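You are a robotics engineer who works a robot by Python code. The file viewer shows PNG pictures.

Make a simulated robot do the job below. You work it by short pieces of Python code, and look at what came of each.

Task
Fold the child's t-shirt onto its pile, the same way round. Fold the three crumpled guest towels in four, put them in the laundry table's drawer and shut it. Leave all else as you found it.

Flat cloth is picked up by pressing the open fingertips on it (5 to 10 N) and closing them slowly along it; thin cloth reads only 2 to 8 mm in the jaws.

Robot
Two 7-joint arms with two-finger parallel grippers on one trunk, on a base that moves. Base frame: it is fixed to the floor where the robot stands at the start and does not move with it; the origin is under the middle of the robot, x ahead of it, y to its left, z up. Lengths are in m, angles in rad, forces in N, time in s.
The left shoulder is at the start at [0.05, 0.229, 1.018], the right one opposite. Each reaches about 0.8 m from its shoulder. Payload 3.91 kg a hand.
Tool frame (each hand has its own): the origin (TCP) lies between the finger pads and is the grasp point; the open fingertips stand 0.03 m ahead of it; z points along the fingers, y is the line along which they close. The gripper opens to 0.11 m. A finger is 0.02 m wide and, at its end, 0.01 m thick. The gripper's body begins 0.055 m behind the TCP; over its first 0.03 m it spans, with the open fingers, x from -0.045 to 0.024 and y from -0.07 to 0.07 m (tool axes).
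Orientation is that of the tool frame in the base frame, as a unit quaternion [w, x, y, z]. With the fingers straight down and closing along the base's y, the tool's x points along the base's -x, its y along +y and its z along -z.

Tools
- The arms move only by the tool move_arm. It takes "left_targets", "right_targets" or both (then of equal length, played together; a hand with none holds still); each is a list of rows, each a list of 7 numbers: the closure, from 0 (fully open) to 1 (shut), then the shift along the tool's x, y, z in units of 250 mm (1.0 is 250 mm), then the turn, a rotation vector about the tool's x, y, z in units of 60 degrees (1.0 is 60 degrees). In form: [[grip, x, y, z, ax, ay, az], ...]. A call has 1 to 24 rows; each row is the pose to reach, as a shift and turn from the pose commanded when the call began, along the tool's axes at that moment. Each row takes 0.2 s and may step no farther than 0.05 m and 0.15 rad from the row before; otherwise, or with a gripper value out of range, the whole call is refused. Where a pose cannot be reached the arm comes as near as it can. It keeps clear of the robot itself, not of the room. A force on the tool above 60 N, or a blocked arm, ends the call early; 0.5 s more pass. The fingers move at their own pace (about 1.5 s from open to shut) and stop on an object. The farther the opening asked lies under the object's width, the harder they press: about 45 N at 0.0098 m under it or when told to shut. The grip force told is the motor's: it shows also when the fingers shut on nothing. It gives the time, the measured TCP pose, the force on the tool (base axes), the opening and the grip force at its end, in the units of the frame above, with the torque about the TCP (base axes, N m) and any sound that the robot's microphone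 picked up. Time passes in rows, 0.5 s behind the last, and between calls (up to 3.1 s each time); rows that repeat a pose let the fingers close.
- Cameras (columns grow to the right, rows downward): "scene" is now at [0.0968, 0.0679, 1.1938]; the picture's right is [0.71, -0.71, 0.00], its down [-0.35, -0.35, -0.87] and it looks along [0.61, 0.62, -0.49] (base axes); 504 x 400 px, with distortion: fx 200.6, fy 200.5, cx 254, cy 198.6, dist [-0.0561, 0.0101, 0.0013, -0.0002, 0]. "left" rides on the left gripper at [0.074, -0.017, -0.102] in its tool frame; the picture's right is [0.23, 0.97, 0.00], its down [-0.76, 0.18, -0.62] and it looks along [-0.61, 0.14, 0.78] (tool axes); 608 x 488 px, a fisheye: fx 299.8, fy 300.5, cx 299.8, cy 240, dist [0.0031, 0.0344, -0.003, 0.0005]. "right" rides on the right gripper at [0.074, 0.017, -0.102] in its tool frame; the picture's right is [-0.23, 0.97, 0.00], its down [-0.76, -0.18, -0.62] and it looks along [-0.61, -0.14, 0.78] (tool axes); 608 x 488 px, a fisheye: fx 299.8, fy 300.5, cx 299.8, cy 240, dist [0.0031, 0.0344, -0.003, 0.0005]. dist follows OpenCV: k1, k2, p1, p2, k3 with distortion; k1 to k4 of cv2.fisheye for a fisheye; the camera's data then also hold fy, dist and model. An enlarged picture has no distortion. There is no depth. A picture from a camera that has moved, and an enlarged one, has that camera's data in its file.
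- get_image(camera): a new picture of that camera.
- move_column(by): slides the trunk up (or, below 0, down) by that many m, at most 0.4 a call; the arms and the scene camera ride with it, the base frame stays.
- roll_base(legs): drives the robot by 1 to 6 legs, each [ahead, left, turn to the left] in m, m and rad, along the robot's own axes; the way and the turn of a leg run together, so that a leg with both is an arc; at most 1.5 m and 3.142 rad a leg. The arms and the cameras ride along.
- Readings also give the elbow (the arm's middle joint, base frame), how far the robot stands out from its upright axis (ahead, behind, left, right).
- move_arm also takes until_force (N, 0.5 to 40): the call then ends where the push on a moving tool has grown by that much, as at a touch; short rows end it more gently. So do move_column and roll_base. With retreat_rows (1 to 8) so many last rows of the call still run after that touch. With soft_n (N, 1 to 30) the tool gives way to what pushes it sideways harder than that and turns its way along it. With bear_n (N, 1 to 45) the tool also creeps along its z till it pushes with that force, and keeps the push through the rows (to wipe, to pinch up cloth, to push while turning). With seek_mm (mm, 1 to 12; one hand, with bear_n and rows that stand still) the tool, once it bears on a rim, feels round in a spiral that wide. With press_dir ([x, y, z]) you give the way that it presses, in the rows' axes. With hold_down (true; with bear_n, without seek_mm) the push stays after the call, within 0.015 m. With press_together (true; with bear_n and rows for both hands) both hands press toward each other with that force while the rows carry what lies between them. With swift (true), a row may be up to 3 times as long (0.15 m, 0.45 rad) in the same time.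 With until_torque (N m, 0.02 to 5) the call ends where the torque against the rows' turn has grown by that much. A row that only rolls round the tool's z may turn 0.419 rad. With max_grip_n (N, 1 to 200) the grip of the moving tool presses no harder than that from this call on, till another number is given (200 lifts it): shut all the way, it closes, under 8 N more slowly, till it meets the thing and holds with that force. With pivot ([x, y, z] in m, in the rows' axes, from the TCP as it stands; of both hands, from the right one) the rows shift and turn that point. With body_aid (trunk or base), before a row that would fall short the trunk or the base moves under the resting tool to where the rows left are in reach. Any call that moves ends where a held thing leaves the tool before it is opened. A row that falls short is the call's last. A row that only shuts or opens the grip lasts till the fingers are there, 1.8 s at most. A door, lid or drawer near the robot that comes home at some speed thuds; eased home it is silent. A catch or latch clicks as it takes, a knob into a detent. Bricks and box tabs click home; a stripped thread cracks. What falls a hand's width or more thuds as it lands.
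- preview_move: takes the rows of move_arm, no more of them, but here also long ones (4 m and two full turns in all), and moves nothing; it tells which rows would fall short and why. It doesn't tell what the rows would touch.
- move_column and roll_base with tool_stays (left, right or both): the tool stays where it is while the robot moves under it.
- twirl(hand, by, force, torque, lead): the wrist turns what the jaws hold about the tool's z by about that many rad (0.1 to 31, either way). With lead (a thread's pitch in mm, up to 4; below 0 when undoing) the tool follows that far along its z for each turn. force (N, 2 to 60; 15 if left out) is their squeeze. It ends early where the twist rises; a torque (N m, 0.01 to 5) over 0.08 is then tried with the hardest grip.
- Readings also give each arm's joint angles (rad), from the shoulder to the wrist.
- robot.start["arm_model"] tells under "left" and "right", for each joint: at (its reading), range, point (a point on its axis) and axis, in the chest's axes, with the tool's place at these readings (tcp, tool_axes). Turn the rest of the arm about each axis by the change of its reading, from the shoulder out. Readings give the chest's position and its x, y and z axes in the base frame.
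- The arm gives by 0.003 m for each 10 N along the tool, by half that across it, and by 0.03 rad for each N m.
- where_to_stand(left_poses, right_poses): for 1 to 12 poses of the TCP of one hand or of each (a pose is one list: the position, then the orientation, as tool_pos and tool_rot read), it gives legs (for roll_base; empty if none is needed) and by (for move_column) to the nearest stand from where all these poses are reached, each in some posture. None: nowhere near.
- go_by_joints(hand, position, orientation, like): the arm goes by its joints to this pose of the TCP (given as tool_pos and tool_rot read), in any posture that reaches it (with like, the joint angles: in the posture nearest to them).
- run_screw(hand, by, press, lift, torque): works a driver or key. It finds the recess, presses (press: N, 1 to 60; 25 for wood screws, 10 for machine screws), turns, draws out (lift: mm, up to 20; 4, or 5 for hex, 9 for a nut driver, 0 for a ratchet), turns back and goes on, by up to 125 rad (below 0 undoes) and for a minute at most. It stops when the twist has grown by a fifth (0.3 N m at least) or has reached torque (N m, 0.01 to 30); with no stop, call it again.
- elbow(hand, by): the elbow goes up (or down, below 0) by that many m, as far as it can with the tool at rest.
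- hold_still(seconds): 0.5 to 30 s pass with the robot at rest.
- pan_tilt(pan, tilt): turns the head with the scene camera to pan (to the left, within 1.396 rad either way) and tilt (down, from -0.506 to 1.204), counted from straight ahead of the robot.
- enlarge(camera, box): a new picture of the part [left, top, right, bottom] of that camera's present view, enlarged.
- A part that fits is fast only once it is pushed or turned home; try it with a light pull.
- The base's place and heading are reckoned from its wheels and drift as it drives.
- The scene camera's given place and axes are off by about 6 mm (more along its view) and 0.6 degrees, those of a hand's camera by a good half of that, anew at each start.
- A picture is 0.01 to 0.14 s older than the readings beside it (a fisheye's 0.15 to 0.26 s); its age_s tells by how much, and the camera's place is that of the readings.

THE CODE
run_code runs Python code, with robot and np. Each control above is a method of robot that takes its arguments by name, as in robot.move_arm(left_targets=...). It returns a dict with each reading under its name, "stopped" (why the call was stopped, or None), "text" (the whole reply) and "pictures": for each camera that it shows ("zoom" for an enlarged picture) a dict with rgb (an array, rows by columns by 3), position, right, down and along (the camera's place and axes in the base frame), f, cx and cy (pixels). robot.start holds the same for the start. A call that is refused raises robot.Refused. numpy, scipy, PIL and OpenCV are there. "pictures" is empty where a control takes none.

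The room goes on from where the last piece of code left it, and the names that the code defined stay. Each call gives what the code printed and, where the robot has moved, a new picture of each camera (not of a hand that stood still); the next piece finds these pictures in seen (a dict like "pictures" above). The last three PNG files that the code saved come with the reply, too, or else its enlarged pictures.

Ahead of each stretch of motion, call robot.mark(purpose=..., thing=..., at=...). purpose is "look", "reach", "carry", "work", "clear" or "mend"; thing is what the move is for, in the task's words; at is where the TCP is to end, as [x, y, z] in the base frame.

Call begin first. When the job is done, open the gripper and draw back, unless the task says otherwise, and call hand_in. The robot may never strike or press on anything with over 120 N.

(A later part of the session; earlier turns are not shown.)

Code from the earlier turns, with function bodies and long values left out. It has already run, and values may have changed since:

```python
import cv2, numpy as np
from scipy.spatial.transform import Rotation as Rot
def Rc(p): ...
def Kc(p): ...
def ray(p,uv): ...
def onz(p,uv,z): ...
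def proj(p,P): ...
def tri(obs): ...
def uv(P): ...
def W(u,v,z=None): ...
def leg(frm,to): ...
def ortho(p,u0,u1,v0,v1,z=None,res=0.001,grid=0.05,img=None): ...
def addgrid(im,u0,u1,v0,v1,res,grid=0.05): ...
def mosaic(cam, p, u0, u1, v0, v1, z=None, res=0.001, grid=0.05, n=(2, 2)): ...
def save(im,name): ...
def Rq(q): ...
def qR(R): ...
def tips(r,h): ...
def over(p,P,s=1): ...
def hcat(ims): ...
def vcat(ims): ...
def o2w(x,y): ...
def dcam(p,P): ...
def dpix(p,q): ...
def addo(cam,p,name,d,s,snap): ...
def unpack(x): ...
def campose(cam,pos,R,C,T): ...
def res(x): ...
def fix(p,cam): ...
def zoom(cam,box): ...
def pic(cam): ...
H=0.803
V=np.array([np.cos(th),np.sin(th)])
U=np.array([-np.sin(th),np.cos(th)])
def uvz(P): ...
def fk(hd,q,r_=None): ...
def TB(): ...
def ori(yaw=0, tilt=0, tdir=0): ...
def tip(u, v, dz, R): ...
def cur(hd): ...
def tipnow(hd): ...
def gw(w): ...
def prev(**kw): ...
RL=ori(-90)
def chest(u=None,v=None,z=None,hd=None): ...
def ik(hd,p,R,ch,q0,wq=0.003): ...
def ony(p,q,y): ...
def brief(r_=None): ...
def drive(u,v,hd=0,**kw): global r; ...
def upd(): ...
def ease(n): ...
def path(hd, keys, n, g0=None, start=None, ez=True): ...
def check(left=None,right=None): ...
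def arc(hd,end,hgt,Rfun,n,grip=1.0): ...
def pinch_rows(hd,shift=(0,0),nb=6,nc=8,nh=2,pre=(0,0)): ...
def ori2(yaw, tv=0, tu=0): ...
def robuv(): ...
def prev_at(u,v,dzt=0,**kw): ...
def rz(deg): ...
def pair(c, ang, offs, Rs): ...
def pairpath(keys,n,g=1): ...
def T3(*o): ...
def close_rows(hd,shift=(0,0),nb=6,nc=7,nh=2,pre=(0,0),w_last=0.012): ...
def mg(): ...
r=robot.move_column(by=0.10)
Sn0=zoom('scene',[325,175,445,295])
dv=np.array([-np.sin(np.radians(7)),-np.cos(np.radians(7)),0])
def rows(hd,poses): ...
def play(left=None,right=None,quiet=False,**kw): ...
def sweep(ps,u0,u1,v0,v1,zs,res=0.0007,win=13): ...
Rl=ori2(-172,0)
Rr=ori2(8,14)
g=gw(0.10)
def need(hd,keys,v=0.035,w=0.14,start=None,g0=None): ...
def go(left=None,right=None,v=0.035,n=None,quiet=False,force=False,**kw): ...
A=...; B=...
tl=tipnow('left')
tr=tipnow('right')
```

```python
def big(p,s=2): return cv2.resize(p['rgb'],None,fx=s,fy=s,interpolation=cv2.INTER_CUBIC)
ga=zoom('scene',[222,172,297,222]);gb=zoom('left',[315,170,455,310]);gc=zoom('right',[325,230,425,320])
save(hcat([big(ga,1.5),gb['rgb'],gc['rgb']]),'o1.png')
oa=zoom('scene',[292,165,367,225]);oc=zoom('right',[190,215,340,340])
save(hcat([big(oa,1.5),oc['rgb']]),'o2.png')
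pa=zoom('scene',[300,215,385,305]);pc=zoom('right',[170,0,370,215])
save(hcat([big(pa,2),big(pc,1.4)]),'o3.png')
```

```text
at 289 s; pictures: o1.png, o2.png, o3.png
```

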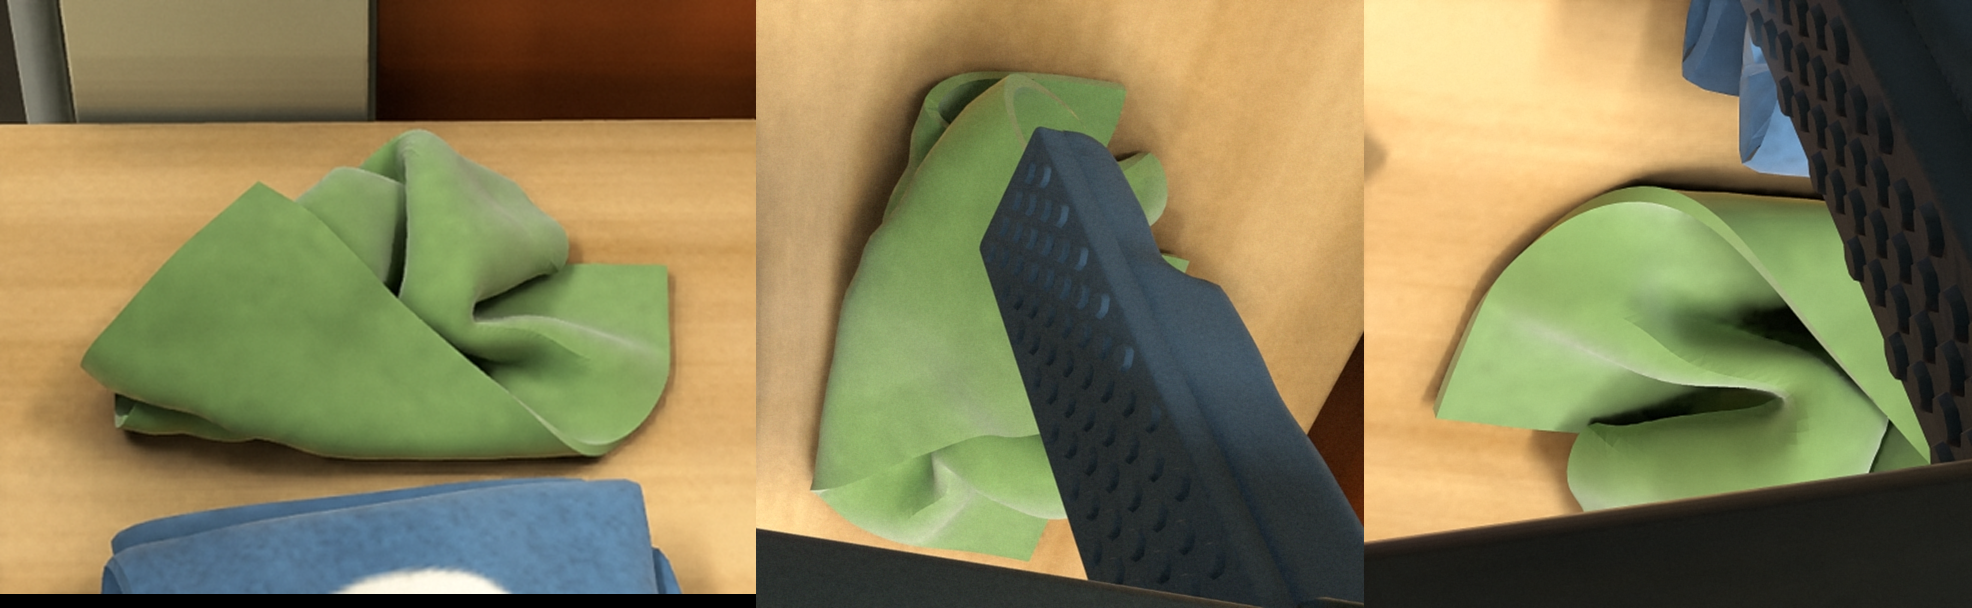

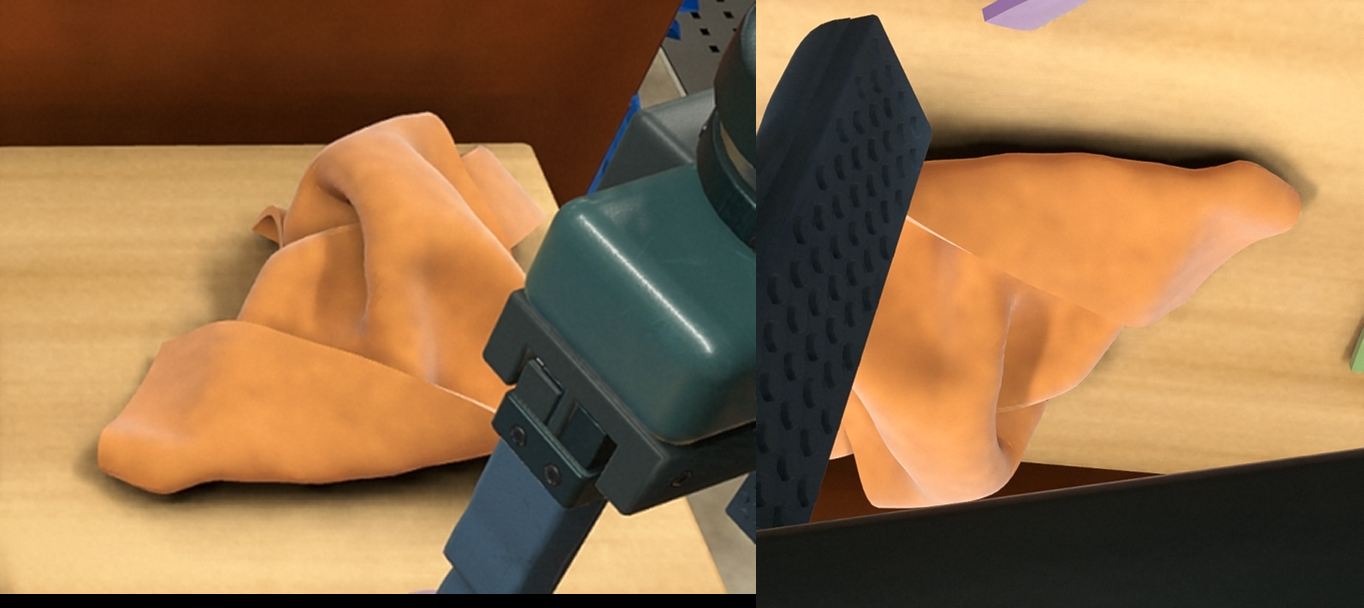

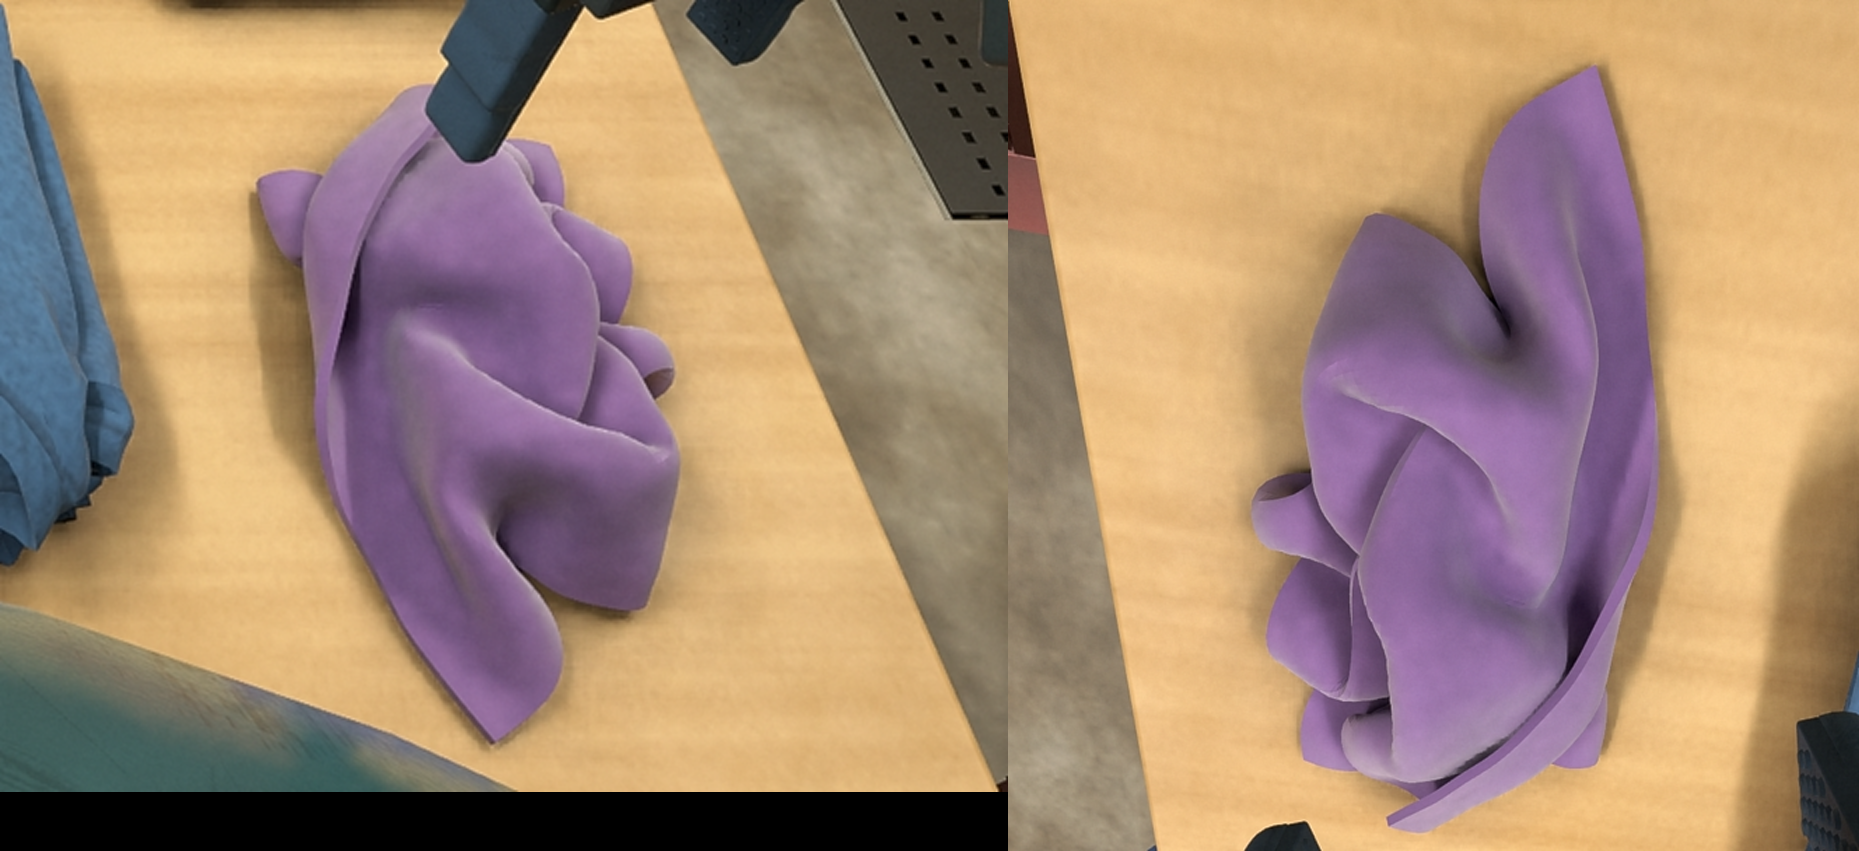

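```python
save(big(Sn0,2),'o1.png')
T3((ga,(667,265),1.5),(gb,(1030-756,560),1),(gc,(1437-1364,415),1))
T3((ga,(592,448),1.5),(gb,(812-756,490),1))
T3((pa,(493,740),2),(pc,(1596-1008,66),1.4))
def epi(p,q,p2,zs):
    return [(z_,np.round(uvz(onz(p,[q],H+z_))[0][:2],3).tolist(),np.round(proj(p2,onz(p,[q],H+z_))[0]*2).tolist()) for z_ in zs]
print(epi(ga,(258/1.5,181/1.5),Sn0,[0.01,0.02,0.03,0.04,0.05,0.06]))
print(epi(ga,(667/1.5,265/1.5),Sn0,[0.005]))
```

```text
[0.2526 0.4306 0.007 ] [0.0013 0.0022 0.0034]
[0.2934 0.3326 0.0088] [0.0016 0.0016]
[ 0.1459  0.0243 -0.005 ] [0.0002 0.0002]
[(0.01, [0.42, 0.477], [180.0, 86.0]), (0.02, [0.419, 0.467], [189.0, 86.0]), (0.03, [0.419, 0.457], [200.0, 87.0]), (0.04, [0.418, 0.447], [210.0, 87.0]), (0.05, [0.418, 0.437], [221.0, 87.0]), (0.06, [0.417, 0.427], [232.0, 87.0])]
[(0.005, [0.252, 0.431], [457.0, 139.0])]
at 289 s; pictures: o1.png
```

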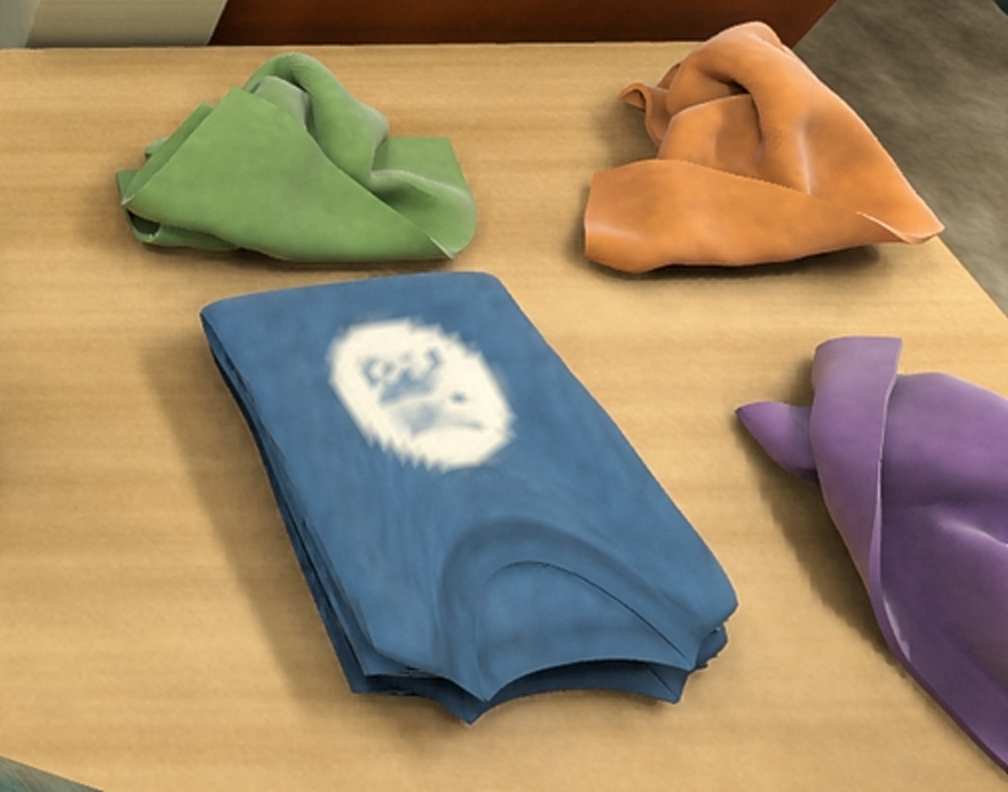

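```python
Rl=ori2(-180,28,-20);Rr=ori2(180,22,0)
robot.mark(purpose='reach',thing='green guest towel',at=tip(0.417,0.405,0.05,Rl).tolist())
go(left=[((0.47,0.39,0.14),ori2(-150,20,-12),gw(0.06)),((0.43,0.405,0.10),Rl,gw(0.05))],
   right=[((0.19,0.27,0.19),ori2(90,10),gw(0.06)),((0.25,0.39,0.11),ori2(165,20),gw(0.045)),((0.274,0.413,0.045),Rr,gw(0.04))])
b=zoom('left',[180,60,440,320]);c=zoom('right',[170,60,430,320])
save(hcat([b['rgb'],c['rgb']]),'o2.png')
```

```text
t=295.9 stopped=None
 left tip(u,v,dz)=[0.4294, 0.4051, 0.1001] F=[0.1, -0.2, -0.2] w=0.0518 gf=0.0 q=[1.18, 0.34, -1.48, 1.16, 1.05, -0.82, -2.12]
 right tip(u,v,dz)=[0.2741, 0.413, 0.0446] F=[-0.4, -0.2, 0.0] w=0.0392 gf=0.0 q=[1.25, 0.23, -1.71, 0.88, 1.15, -0.93, -2.3]
  > left joints allow a turn about the tool's z of: [1.047, -5.934]
  > right joints allow a turn about the tool's z of: [6.109, -0.698]
  > stops so far: 1
at 296 s; pictures: scene, right, left, o2.png
```

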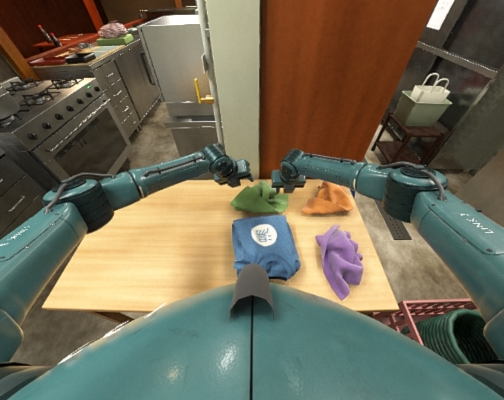

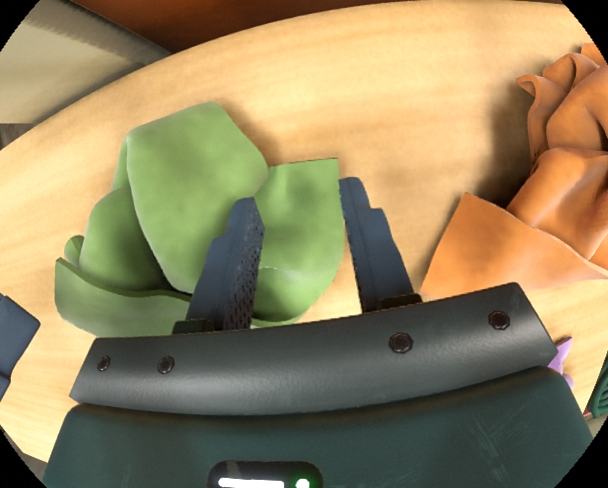

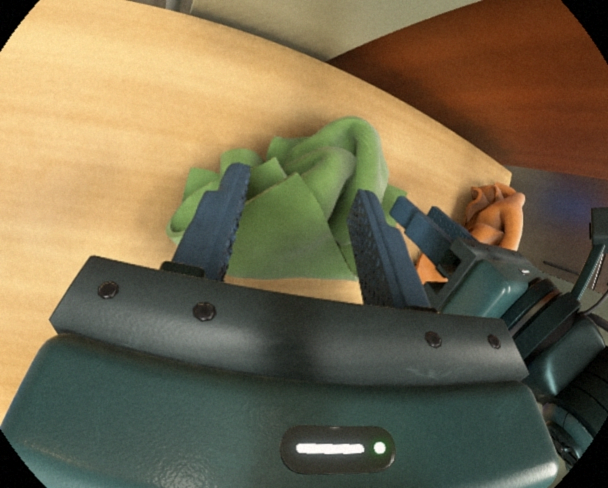

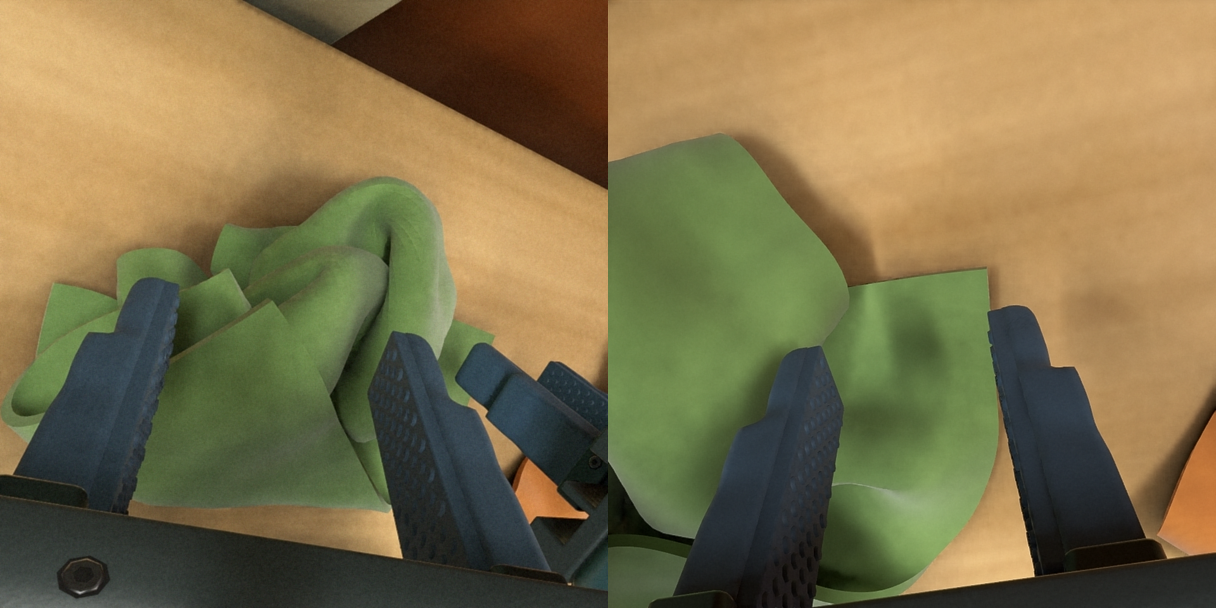

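```python
c2=zoom('right',[45,190,205,340]);b2=zoom('left',[235,125,365,245])
save(hcat([big(b2,1.4),big(c2,1.4)]),'o2.png')
T3((b,(273,301),1),(ga,(258,181),1.5))
T3((c,(378,268),1),(ga,(667,265),1.5))
print(uvz(onz(c,[[378,268],[383,400],[240,286]],H+0.004)))
T3((b,(350,247),1),(ga,(345,168),1.5))
T3((b,(332,395),1),(ga,(398,295),1.5))
```

```text
[0.4177 0.4154 0.0703] [0.0012 0.0012]
[0.2507 0.4321 0.0033] [0.0013 0.0013]
[[0.2494 0.4319 0.807 ]
 [0.2549 0.3911 0.807 ]
 [0.2921 0.4353 0.807 ]]
[0.3841 0.4405 0.052 ] [0.001 0.001]
[0.3655 0.3867 0.0359] [0.002 0.002]
at 296 s; pictures: o2.png
```

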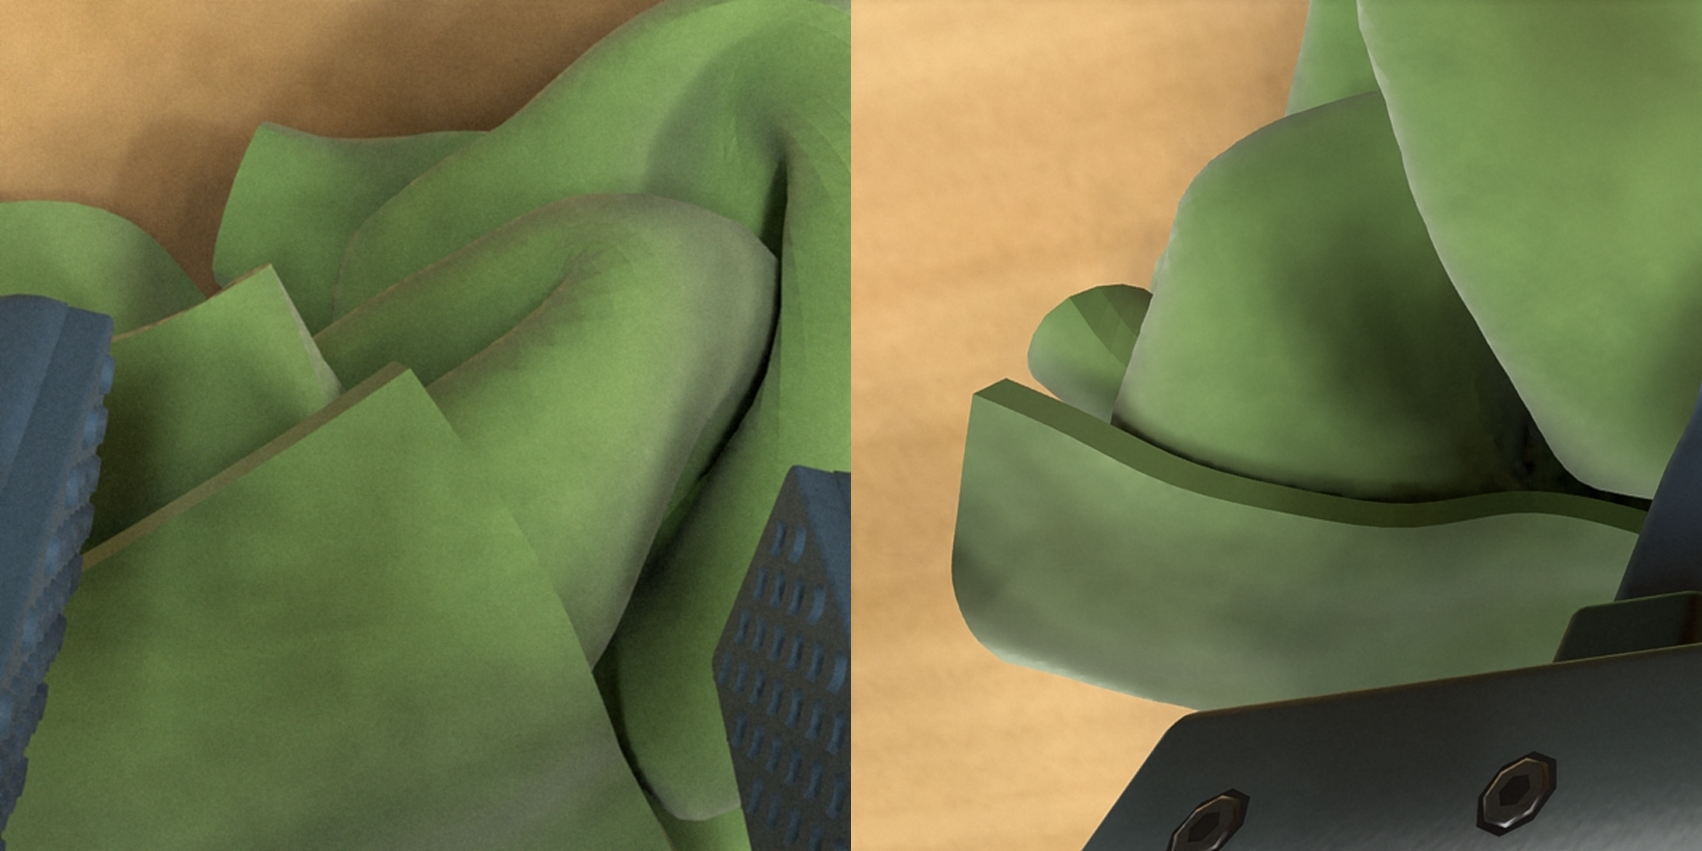

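```python
Rl=ori2(-90,15,-22)
ok=go(left=[((0.425,0.398,0.085),Rl,gw(0.04)),((0.419,0.403,0.050),Rl,gw(0.04))],right=[((0.271,0.418,0.016),Rr,gw(0.031))])
b=zoom('left',[200,80,420,300]);c=zoom('right',[200,80,420,300])
save(hcat([b['rgb'],c['rgb']]),'o2.png')
```

```text
t=299.5 stopped=None
 left tip(u,v,dz)=[0.4191, 0.403, 0.0497] F=[-0.1, -0.5, 0.7] w=0.0395 gf=0.1 q=[1.06, 0.13, -1.19, 0.73, 1.22, -0.96, -1.04]
 right tip(u,v,dz)=[0.2714, 0.4181, 0.0161] F=[-0.7, -0.7, 0.3] w=0.0301 gf=0.0 q=[1.21, 0.17, -1.74, 0.74, 1.2, -0.86, -2.38]
  > left joints allow a turn about the tool's z of: [1.92, -4.189]
  > right joints allow a turn about the tool's z of: [5.585, -0.524]
  > stops so far: 1
at 300 s; pictures: scene, right, left, o2.png
```

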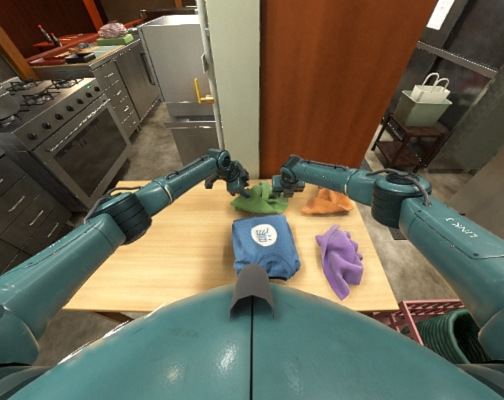

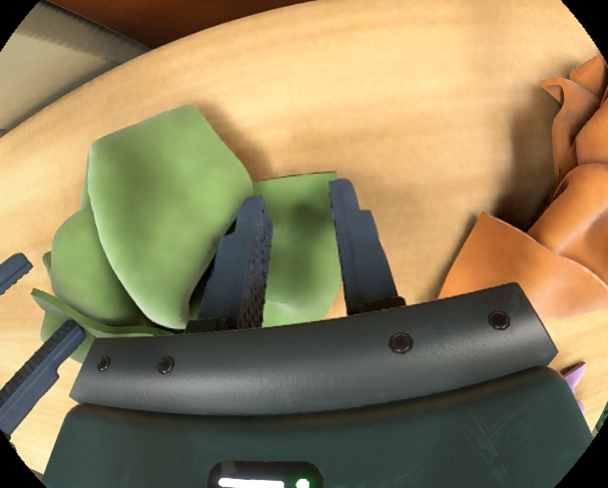

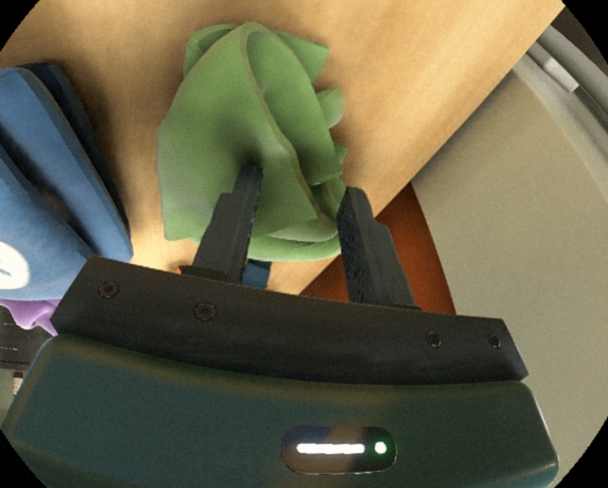

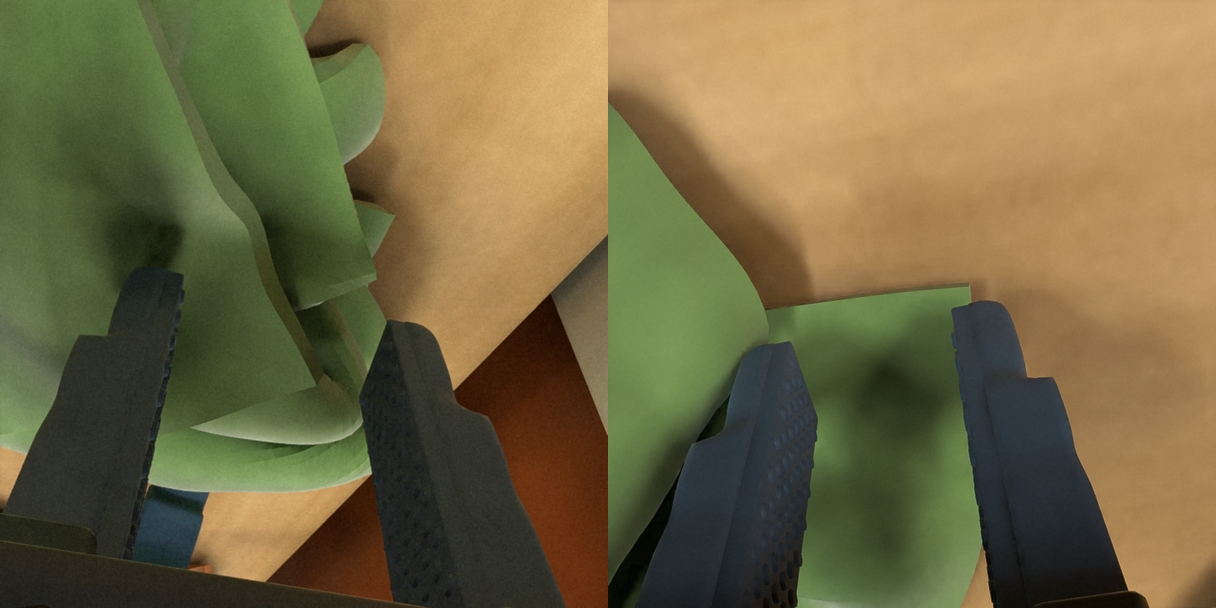

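```python
p,R=cur('left');yv=R[:,1]*np.sign(R[:,1]@np.r_[V,0]);p=p+R[:,2]*0.004
A=[(p,R,gw(0.04))]+[(p-yv*(0.04-w)/2*0.8,R,gw(w)) for w in(0.033,0.026,0.019,0.012)]+[(p-yv*0.014,R,1)]*3
robot.mark(purpose='work',thing='green guest towel',at=p.tolist())
play(left=A,quiet=True)
play(right=close_rows('right',(0.006,0),nb=8,nc=6,pre=(0.001,0.001)),bear_n=7)
b=zoom('left',[200,80,420,300]);c=zoom('right',[200,80,420,300])
save(hcat([b['rgb'],c['rgb']]),'o2.png')
```

```text
t=306.5 stopped=None
 left tip(u,v,dz)=[0.4166, 0.39, 0.0436] F=[-0.1, -0.2, 1.0] w=0.0038 gf=41.7 q=[1.03, 0.16, -1.2, 0.82, 1.18, -0.96, -0.98]
 right tip(u,v,dz)=[0.2781, 0.4254, 0.0073] F=[-0.6, -1.2, 6.5] w=0.0038 gf=42.1 q=[1.18, 0.08, -1.71, 0.58, 1.22, -0.84, -2.45]
  > right joints allow a turn about the tool's z of: [5.585, -0.524]
  > stops so far: 1
at 307 s; pictures: scene, right, left, o2.png
```

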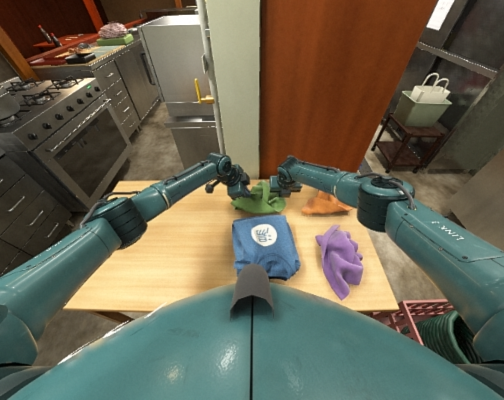

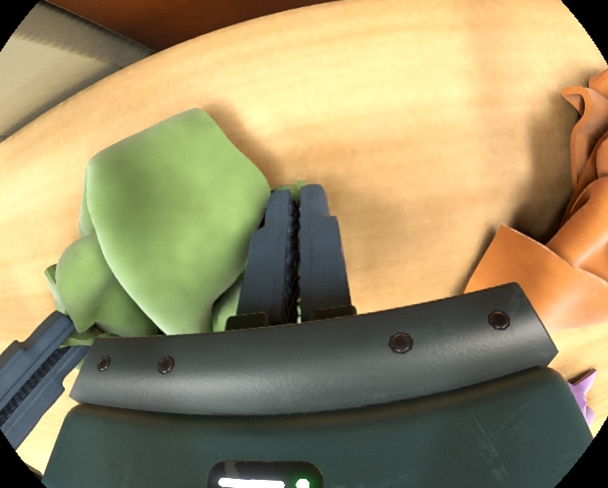

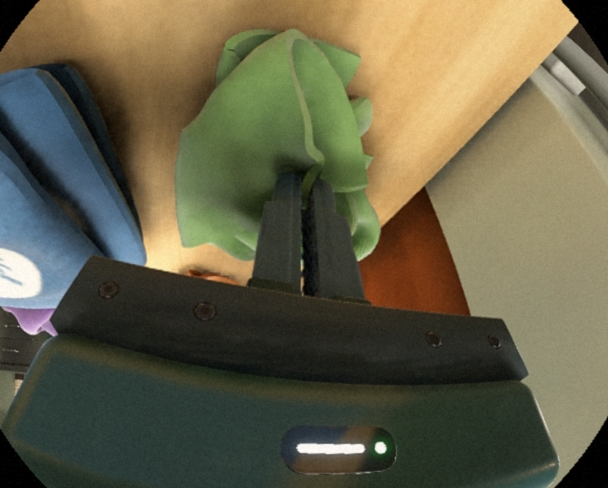

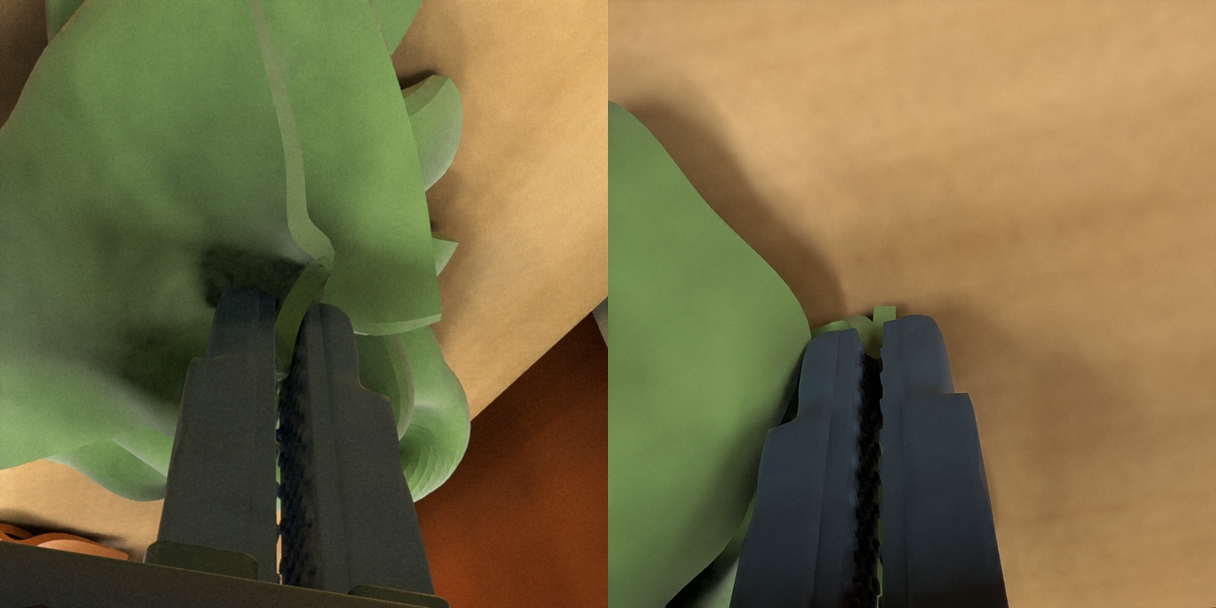

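```python
RHl=ori2(-90,20,-15);RHr=ori2(90,20,15)
robot.mark(purpose='carry',thing='green guest towel',at=tip(0.51,0.37,0.35,RHl).tolist())
go(left=[((0.44,0.385,0.14),ori2(-90,16,-20),1),((0.505,0.37,0.35),RHl,1)],right=[((0.27,0.40,0.12),ori2(150,22,5),1),((0.265,0.37,0.35),RHr,1)],v=0.03,max_grip_n=mg())
save(hcat([big(zoom('scene',[180,90,330,240]),1.5),zoom('left',[150,0,450,300])['rgb'],zoom('right',[150,0,450,300])['rgb']]),'o2.png')
```

```text
t=310.4 stopped=None
 left tip(u,v,dz)=[0.5035, 0.3719, 0.3499] F=[0.0, -1.0, -0.3] w=0.0038 gf=41.8 q=[1.45, 0.48, -1.07, 1.38, 1.28, -1.56, -0.72]
 right tip(u,v,dz)=[0.2648, 0.3701, 0.3462] F=[-0.3, -0.1, -0.4] w=0.0035 gf=41.5 q=[1.6, 0.56, -1.31, 1.39, 1.46, -1.42, -0.7]
  > left joints allow a turn about the tool's z of: [2.269, -4.014]
  > right joints allow a turn about the tool's z of: [3.665, -2.269]
  > stops so far: 1
at 310 s; pictures: scene, right, left, o2.png
```

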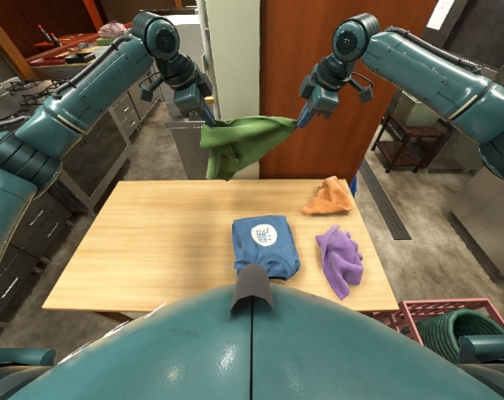

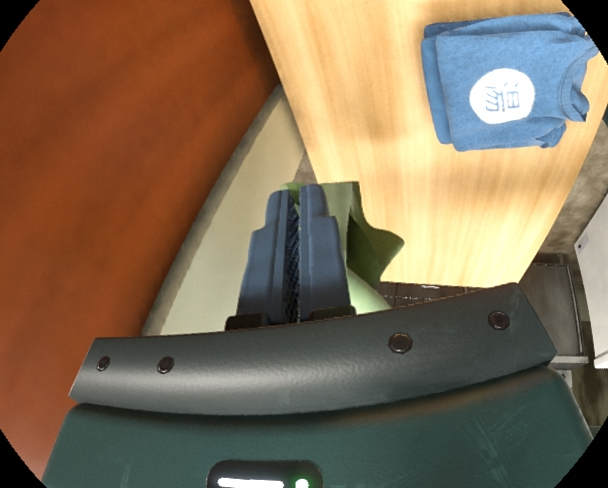

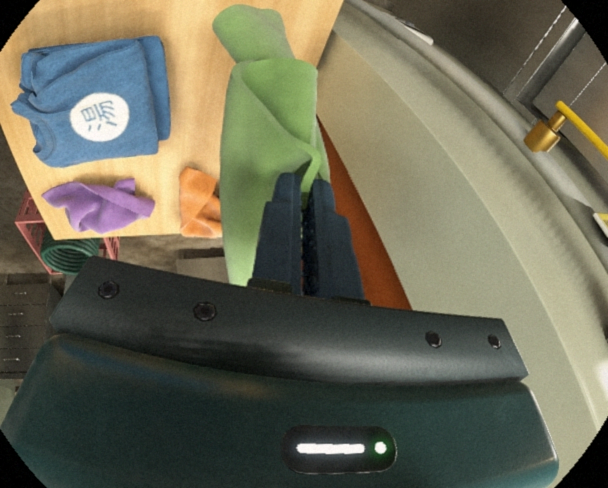

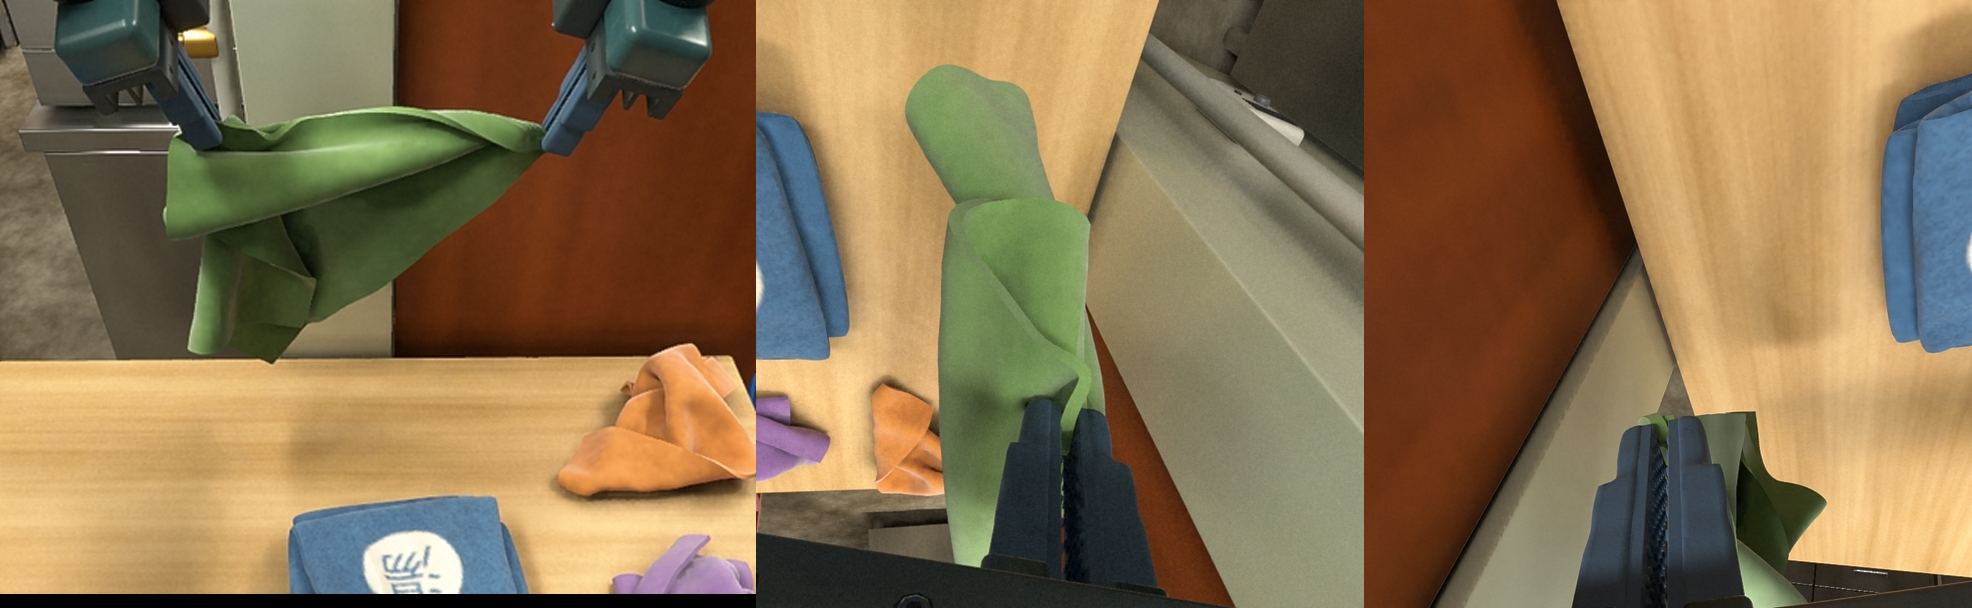

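```python
save(big(zoom('scene',[192,98,312,190]),2),'o1.png')
save(hcat([big(zoom('scene',[192,100,252,150]),1.5),zoom('left',[250,120,370,240])['rgb']]),'o2.png')
```

```text
at 312 s; pictures: o1.png, o2.png
```

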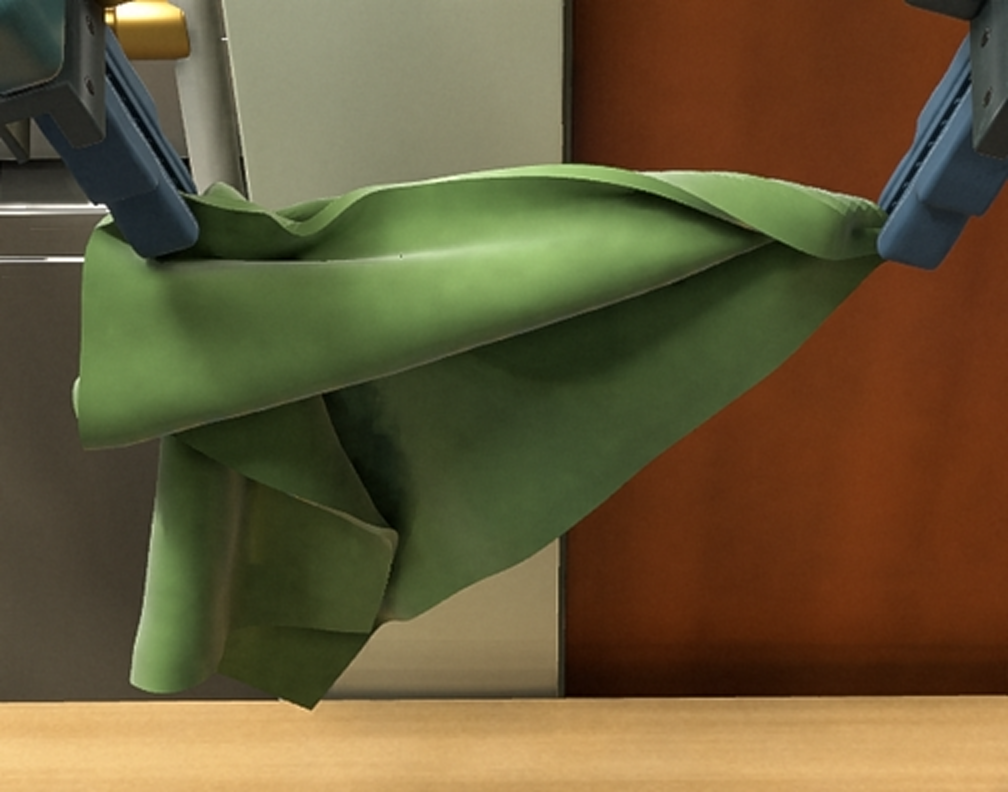

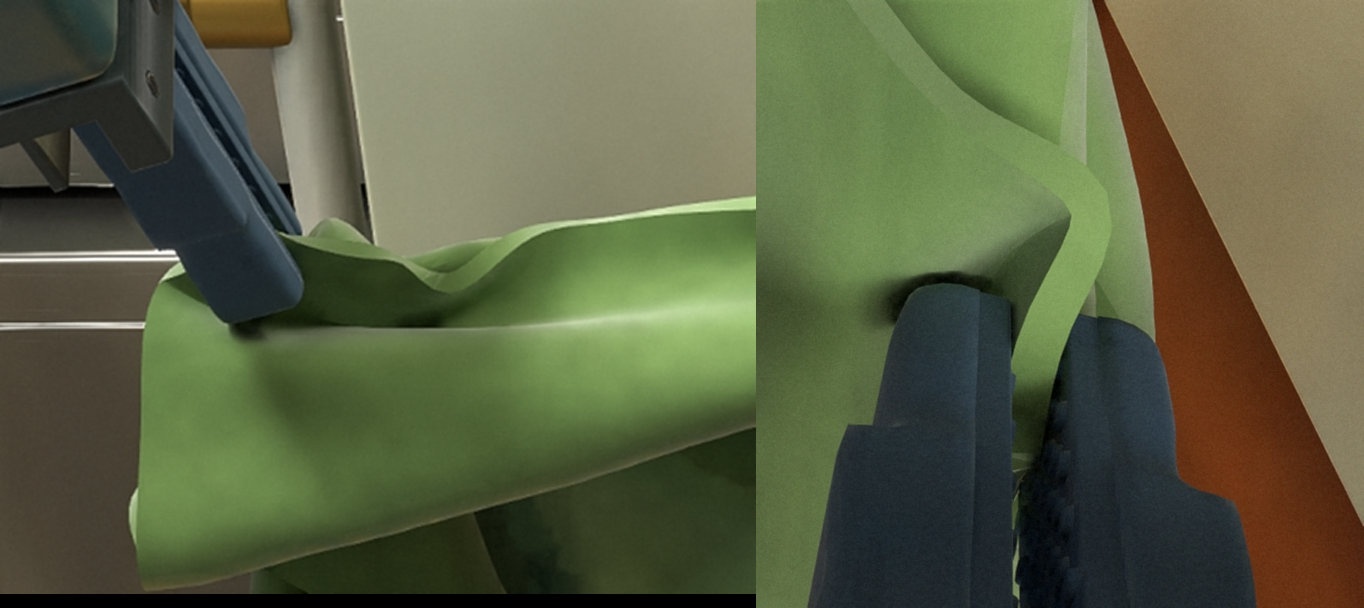

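```python
robot.mark(purpose='mend',thing='green guest towel',at=tip(0.53,0.37,0.35,RHl).tolist())
A=[(*cur('left'),1.0)]*2+path('left',[((0.528,0.372,0.35),RHl,1)],8)
play(left=A,max_grip_n=5)
save(big(zoom('scene',[182,98,312,200]),2),'o1.png')
```

```text
t=314.3 stopped=None
 left tip(u,v,dz)=[0.5277, 0.3719, 0.3497] F=[0.8, -2.5, -0.1] w=0.0046 gf=1.9 q=[1.47, 0.54, -1.08, 1.39, 1.32, -1.55, -0.75]
 right tip(u,v,dz)=[0.2647, 0.3701, 0.3457] F=[-1.1, 0.8, 0.0] w=0.0035 gf=41.5 q=[1.6, 0.56, -1.31, 1.39, 1.46, -1.42, -0.71]
  > left joints allow a turn about the tool's z of: [2.269, -3.84]
  > stops so far: 1
at 314 s; pictures: scene, left, o1.png
```

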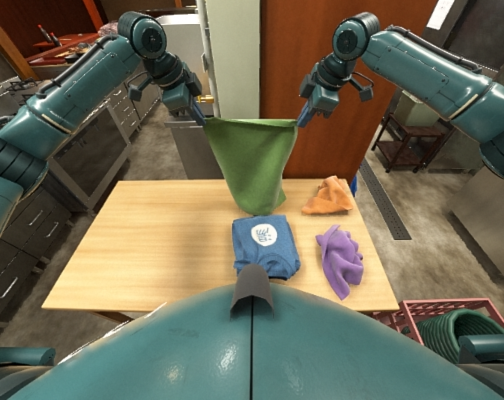

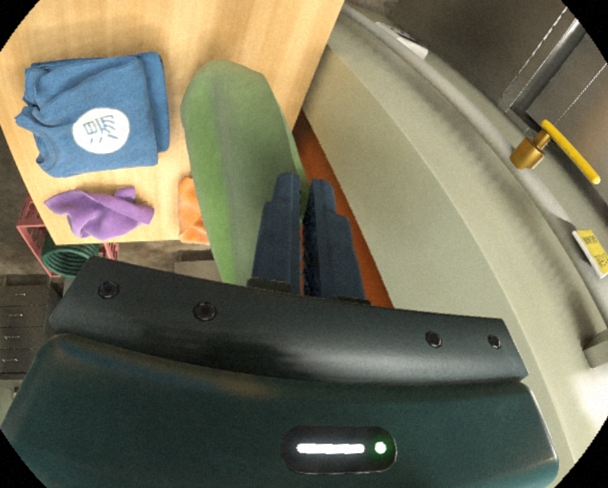

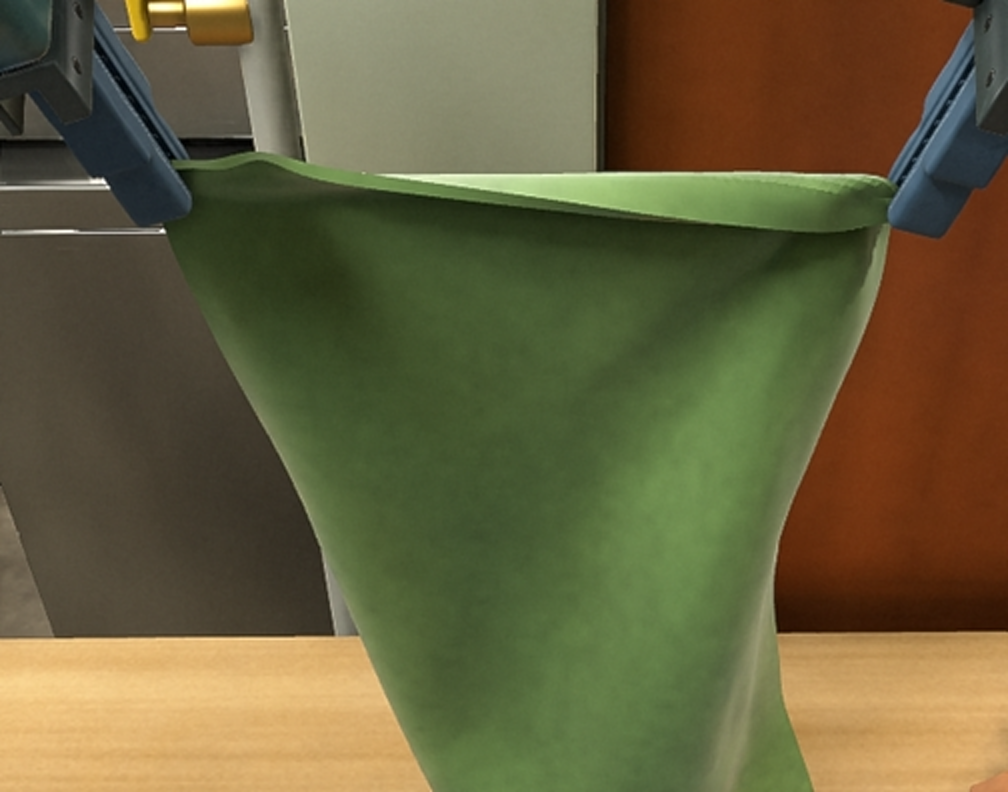

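```python
save(hcat([big(zoom('scene',[205,160,305,230]),1.5),zoom('left',[150,30,350,230])['rgb'],zoom('right',[220,80,480,320])['rgb']]),'o1.png')
```

```text
at 317 s; pictures: o1.png
```

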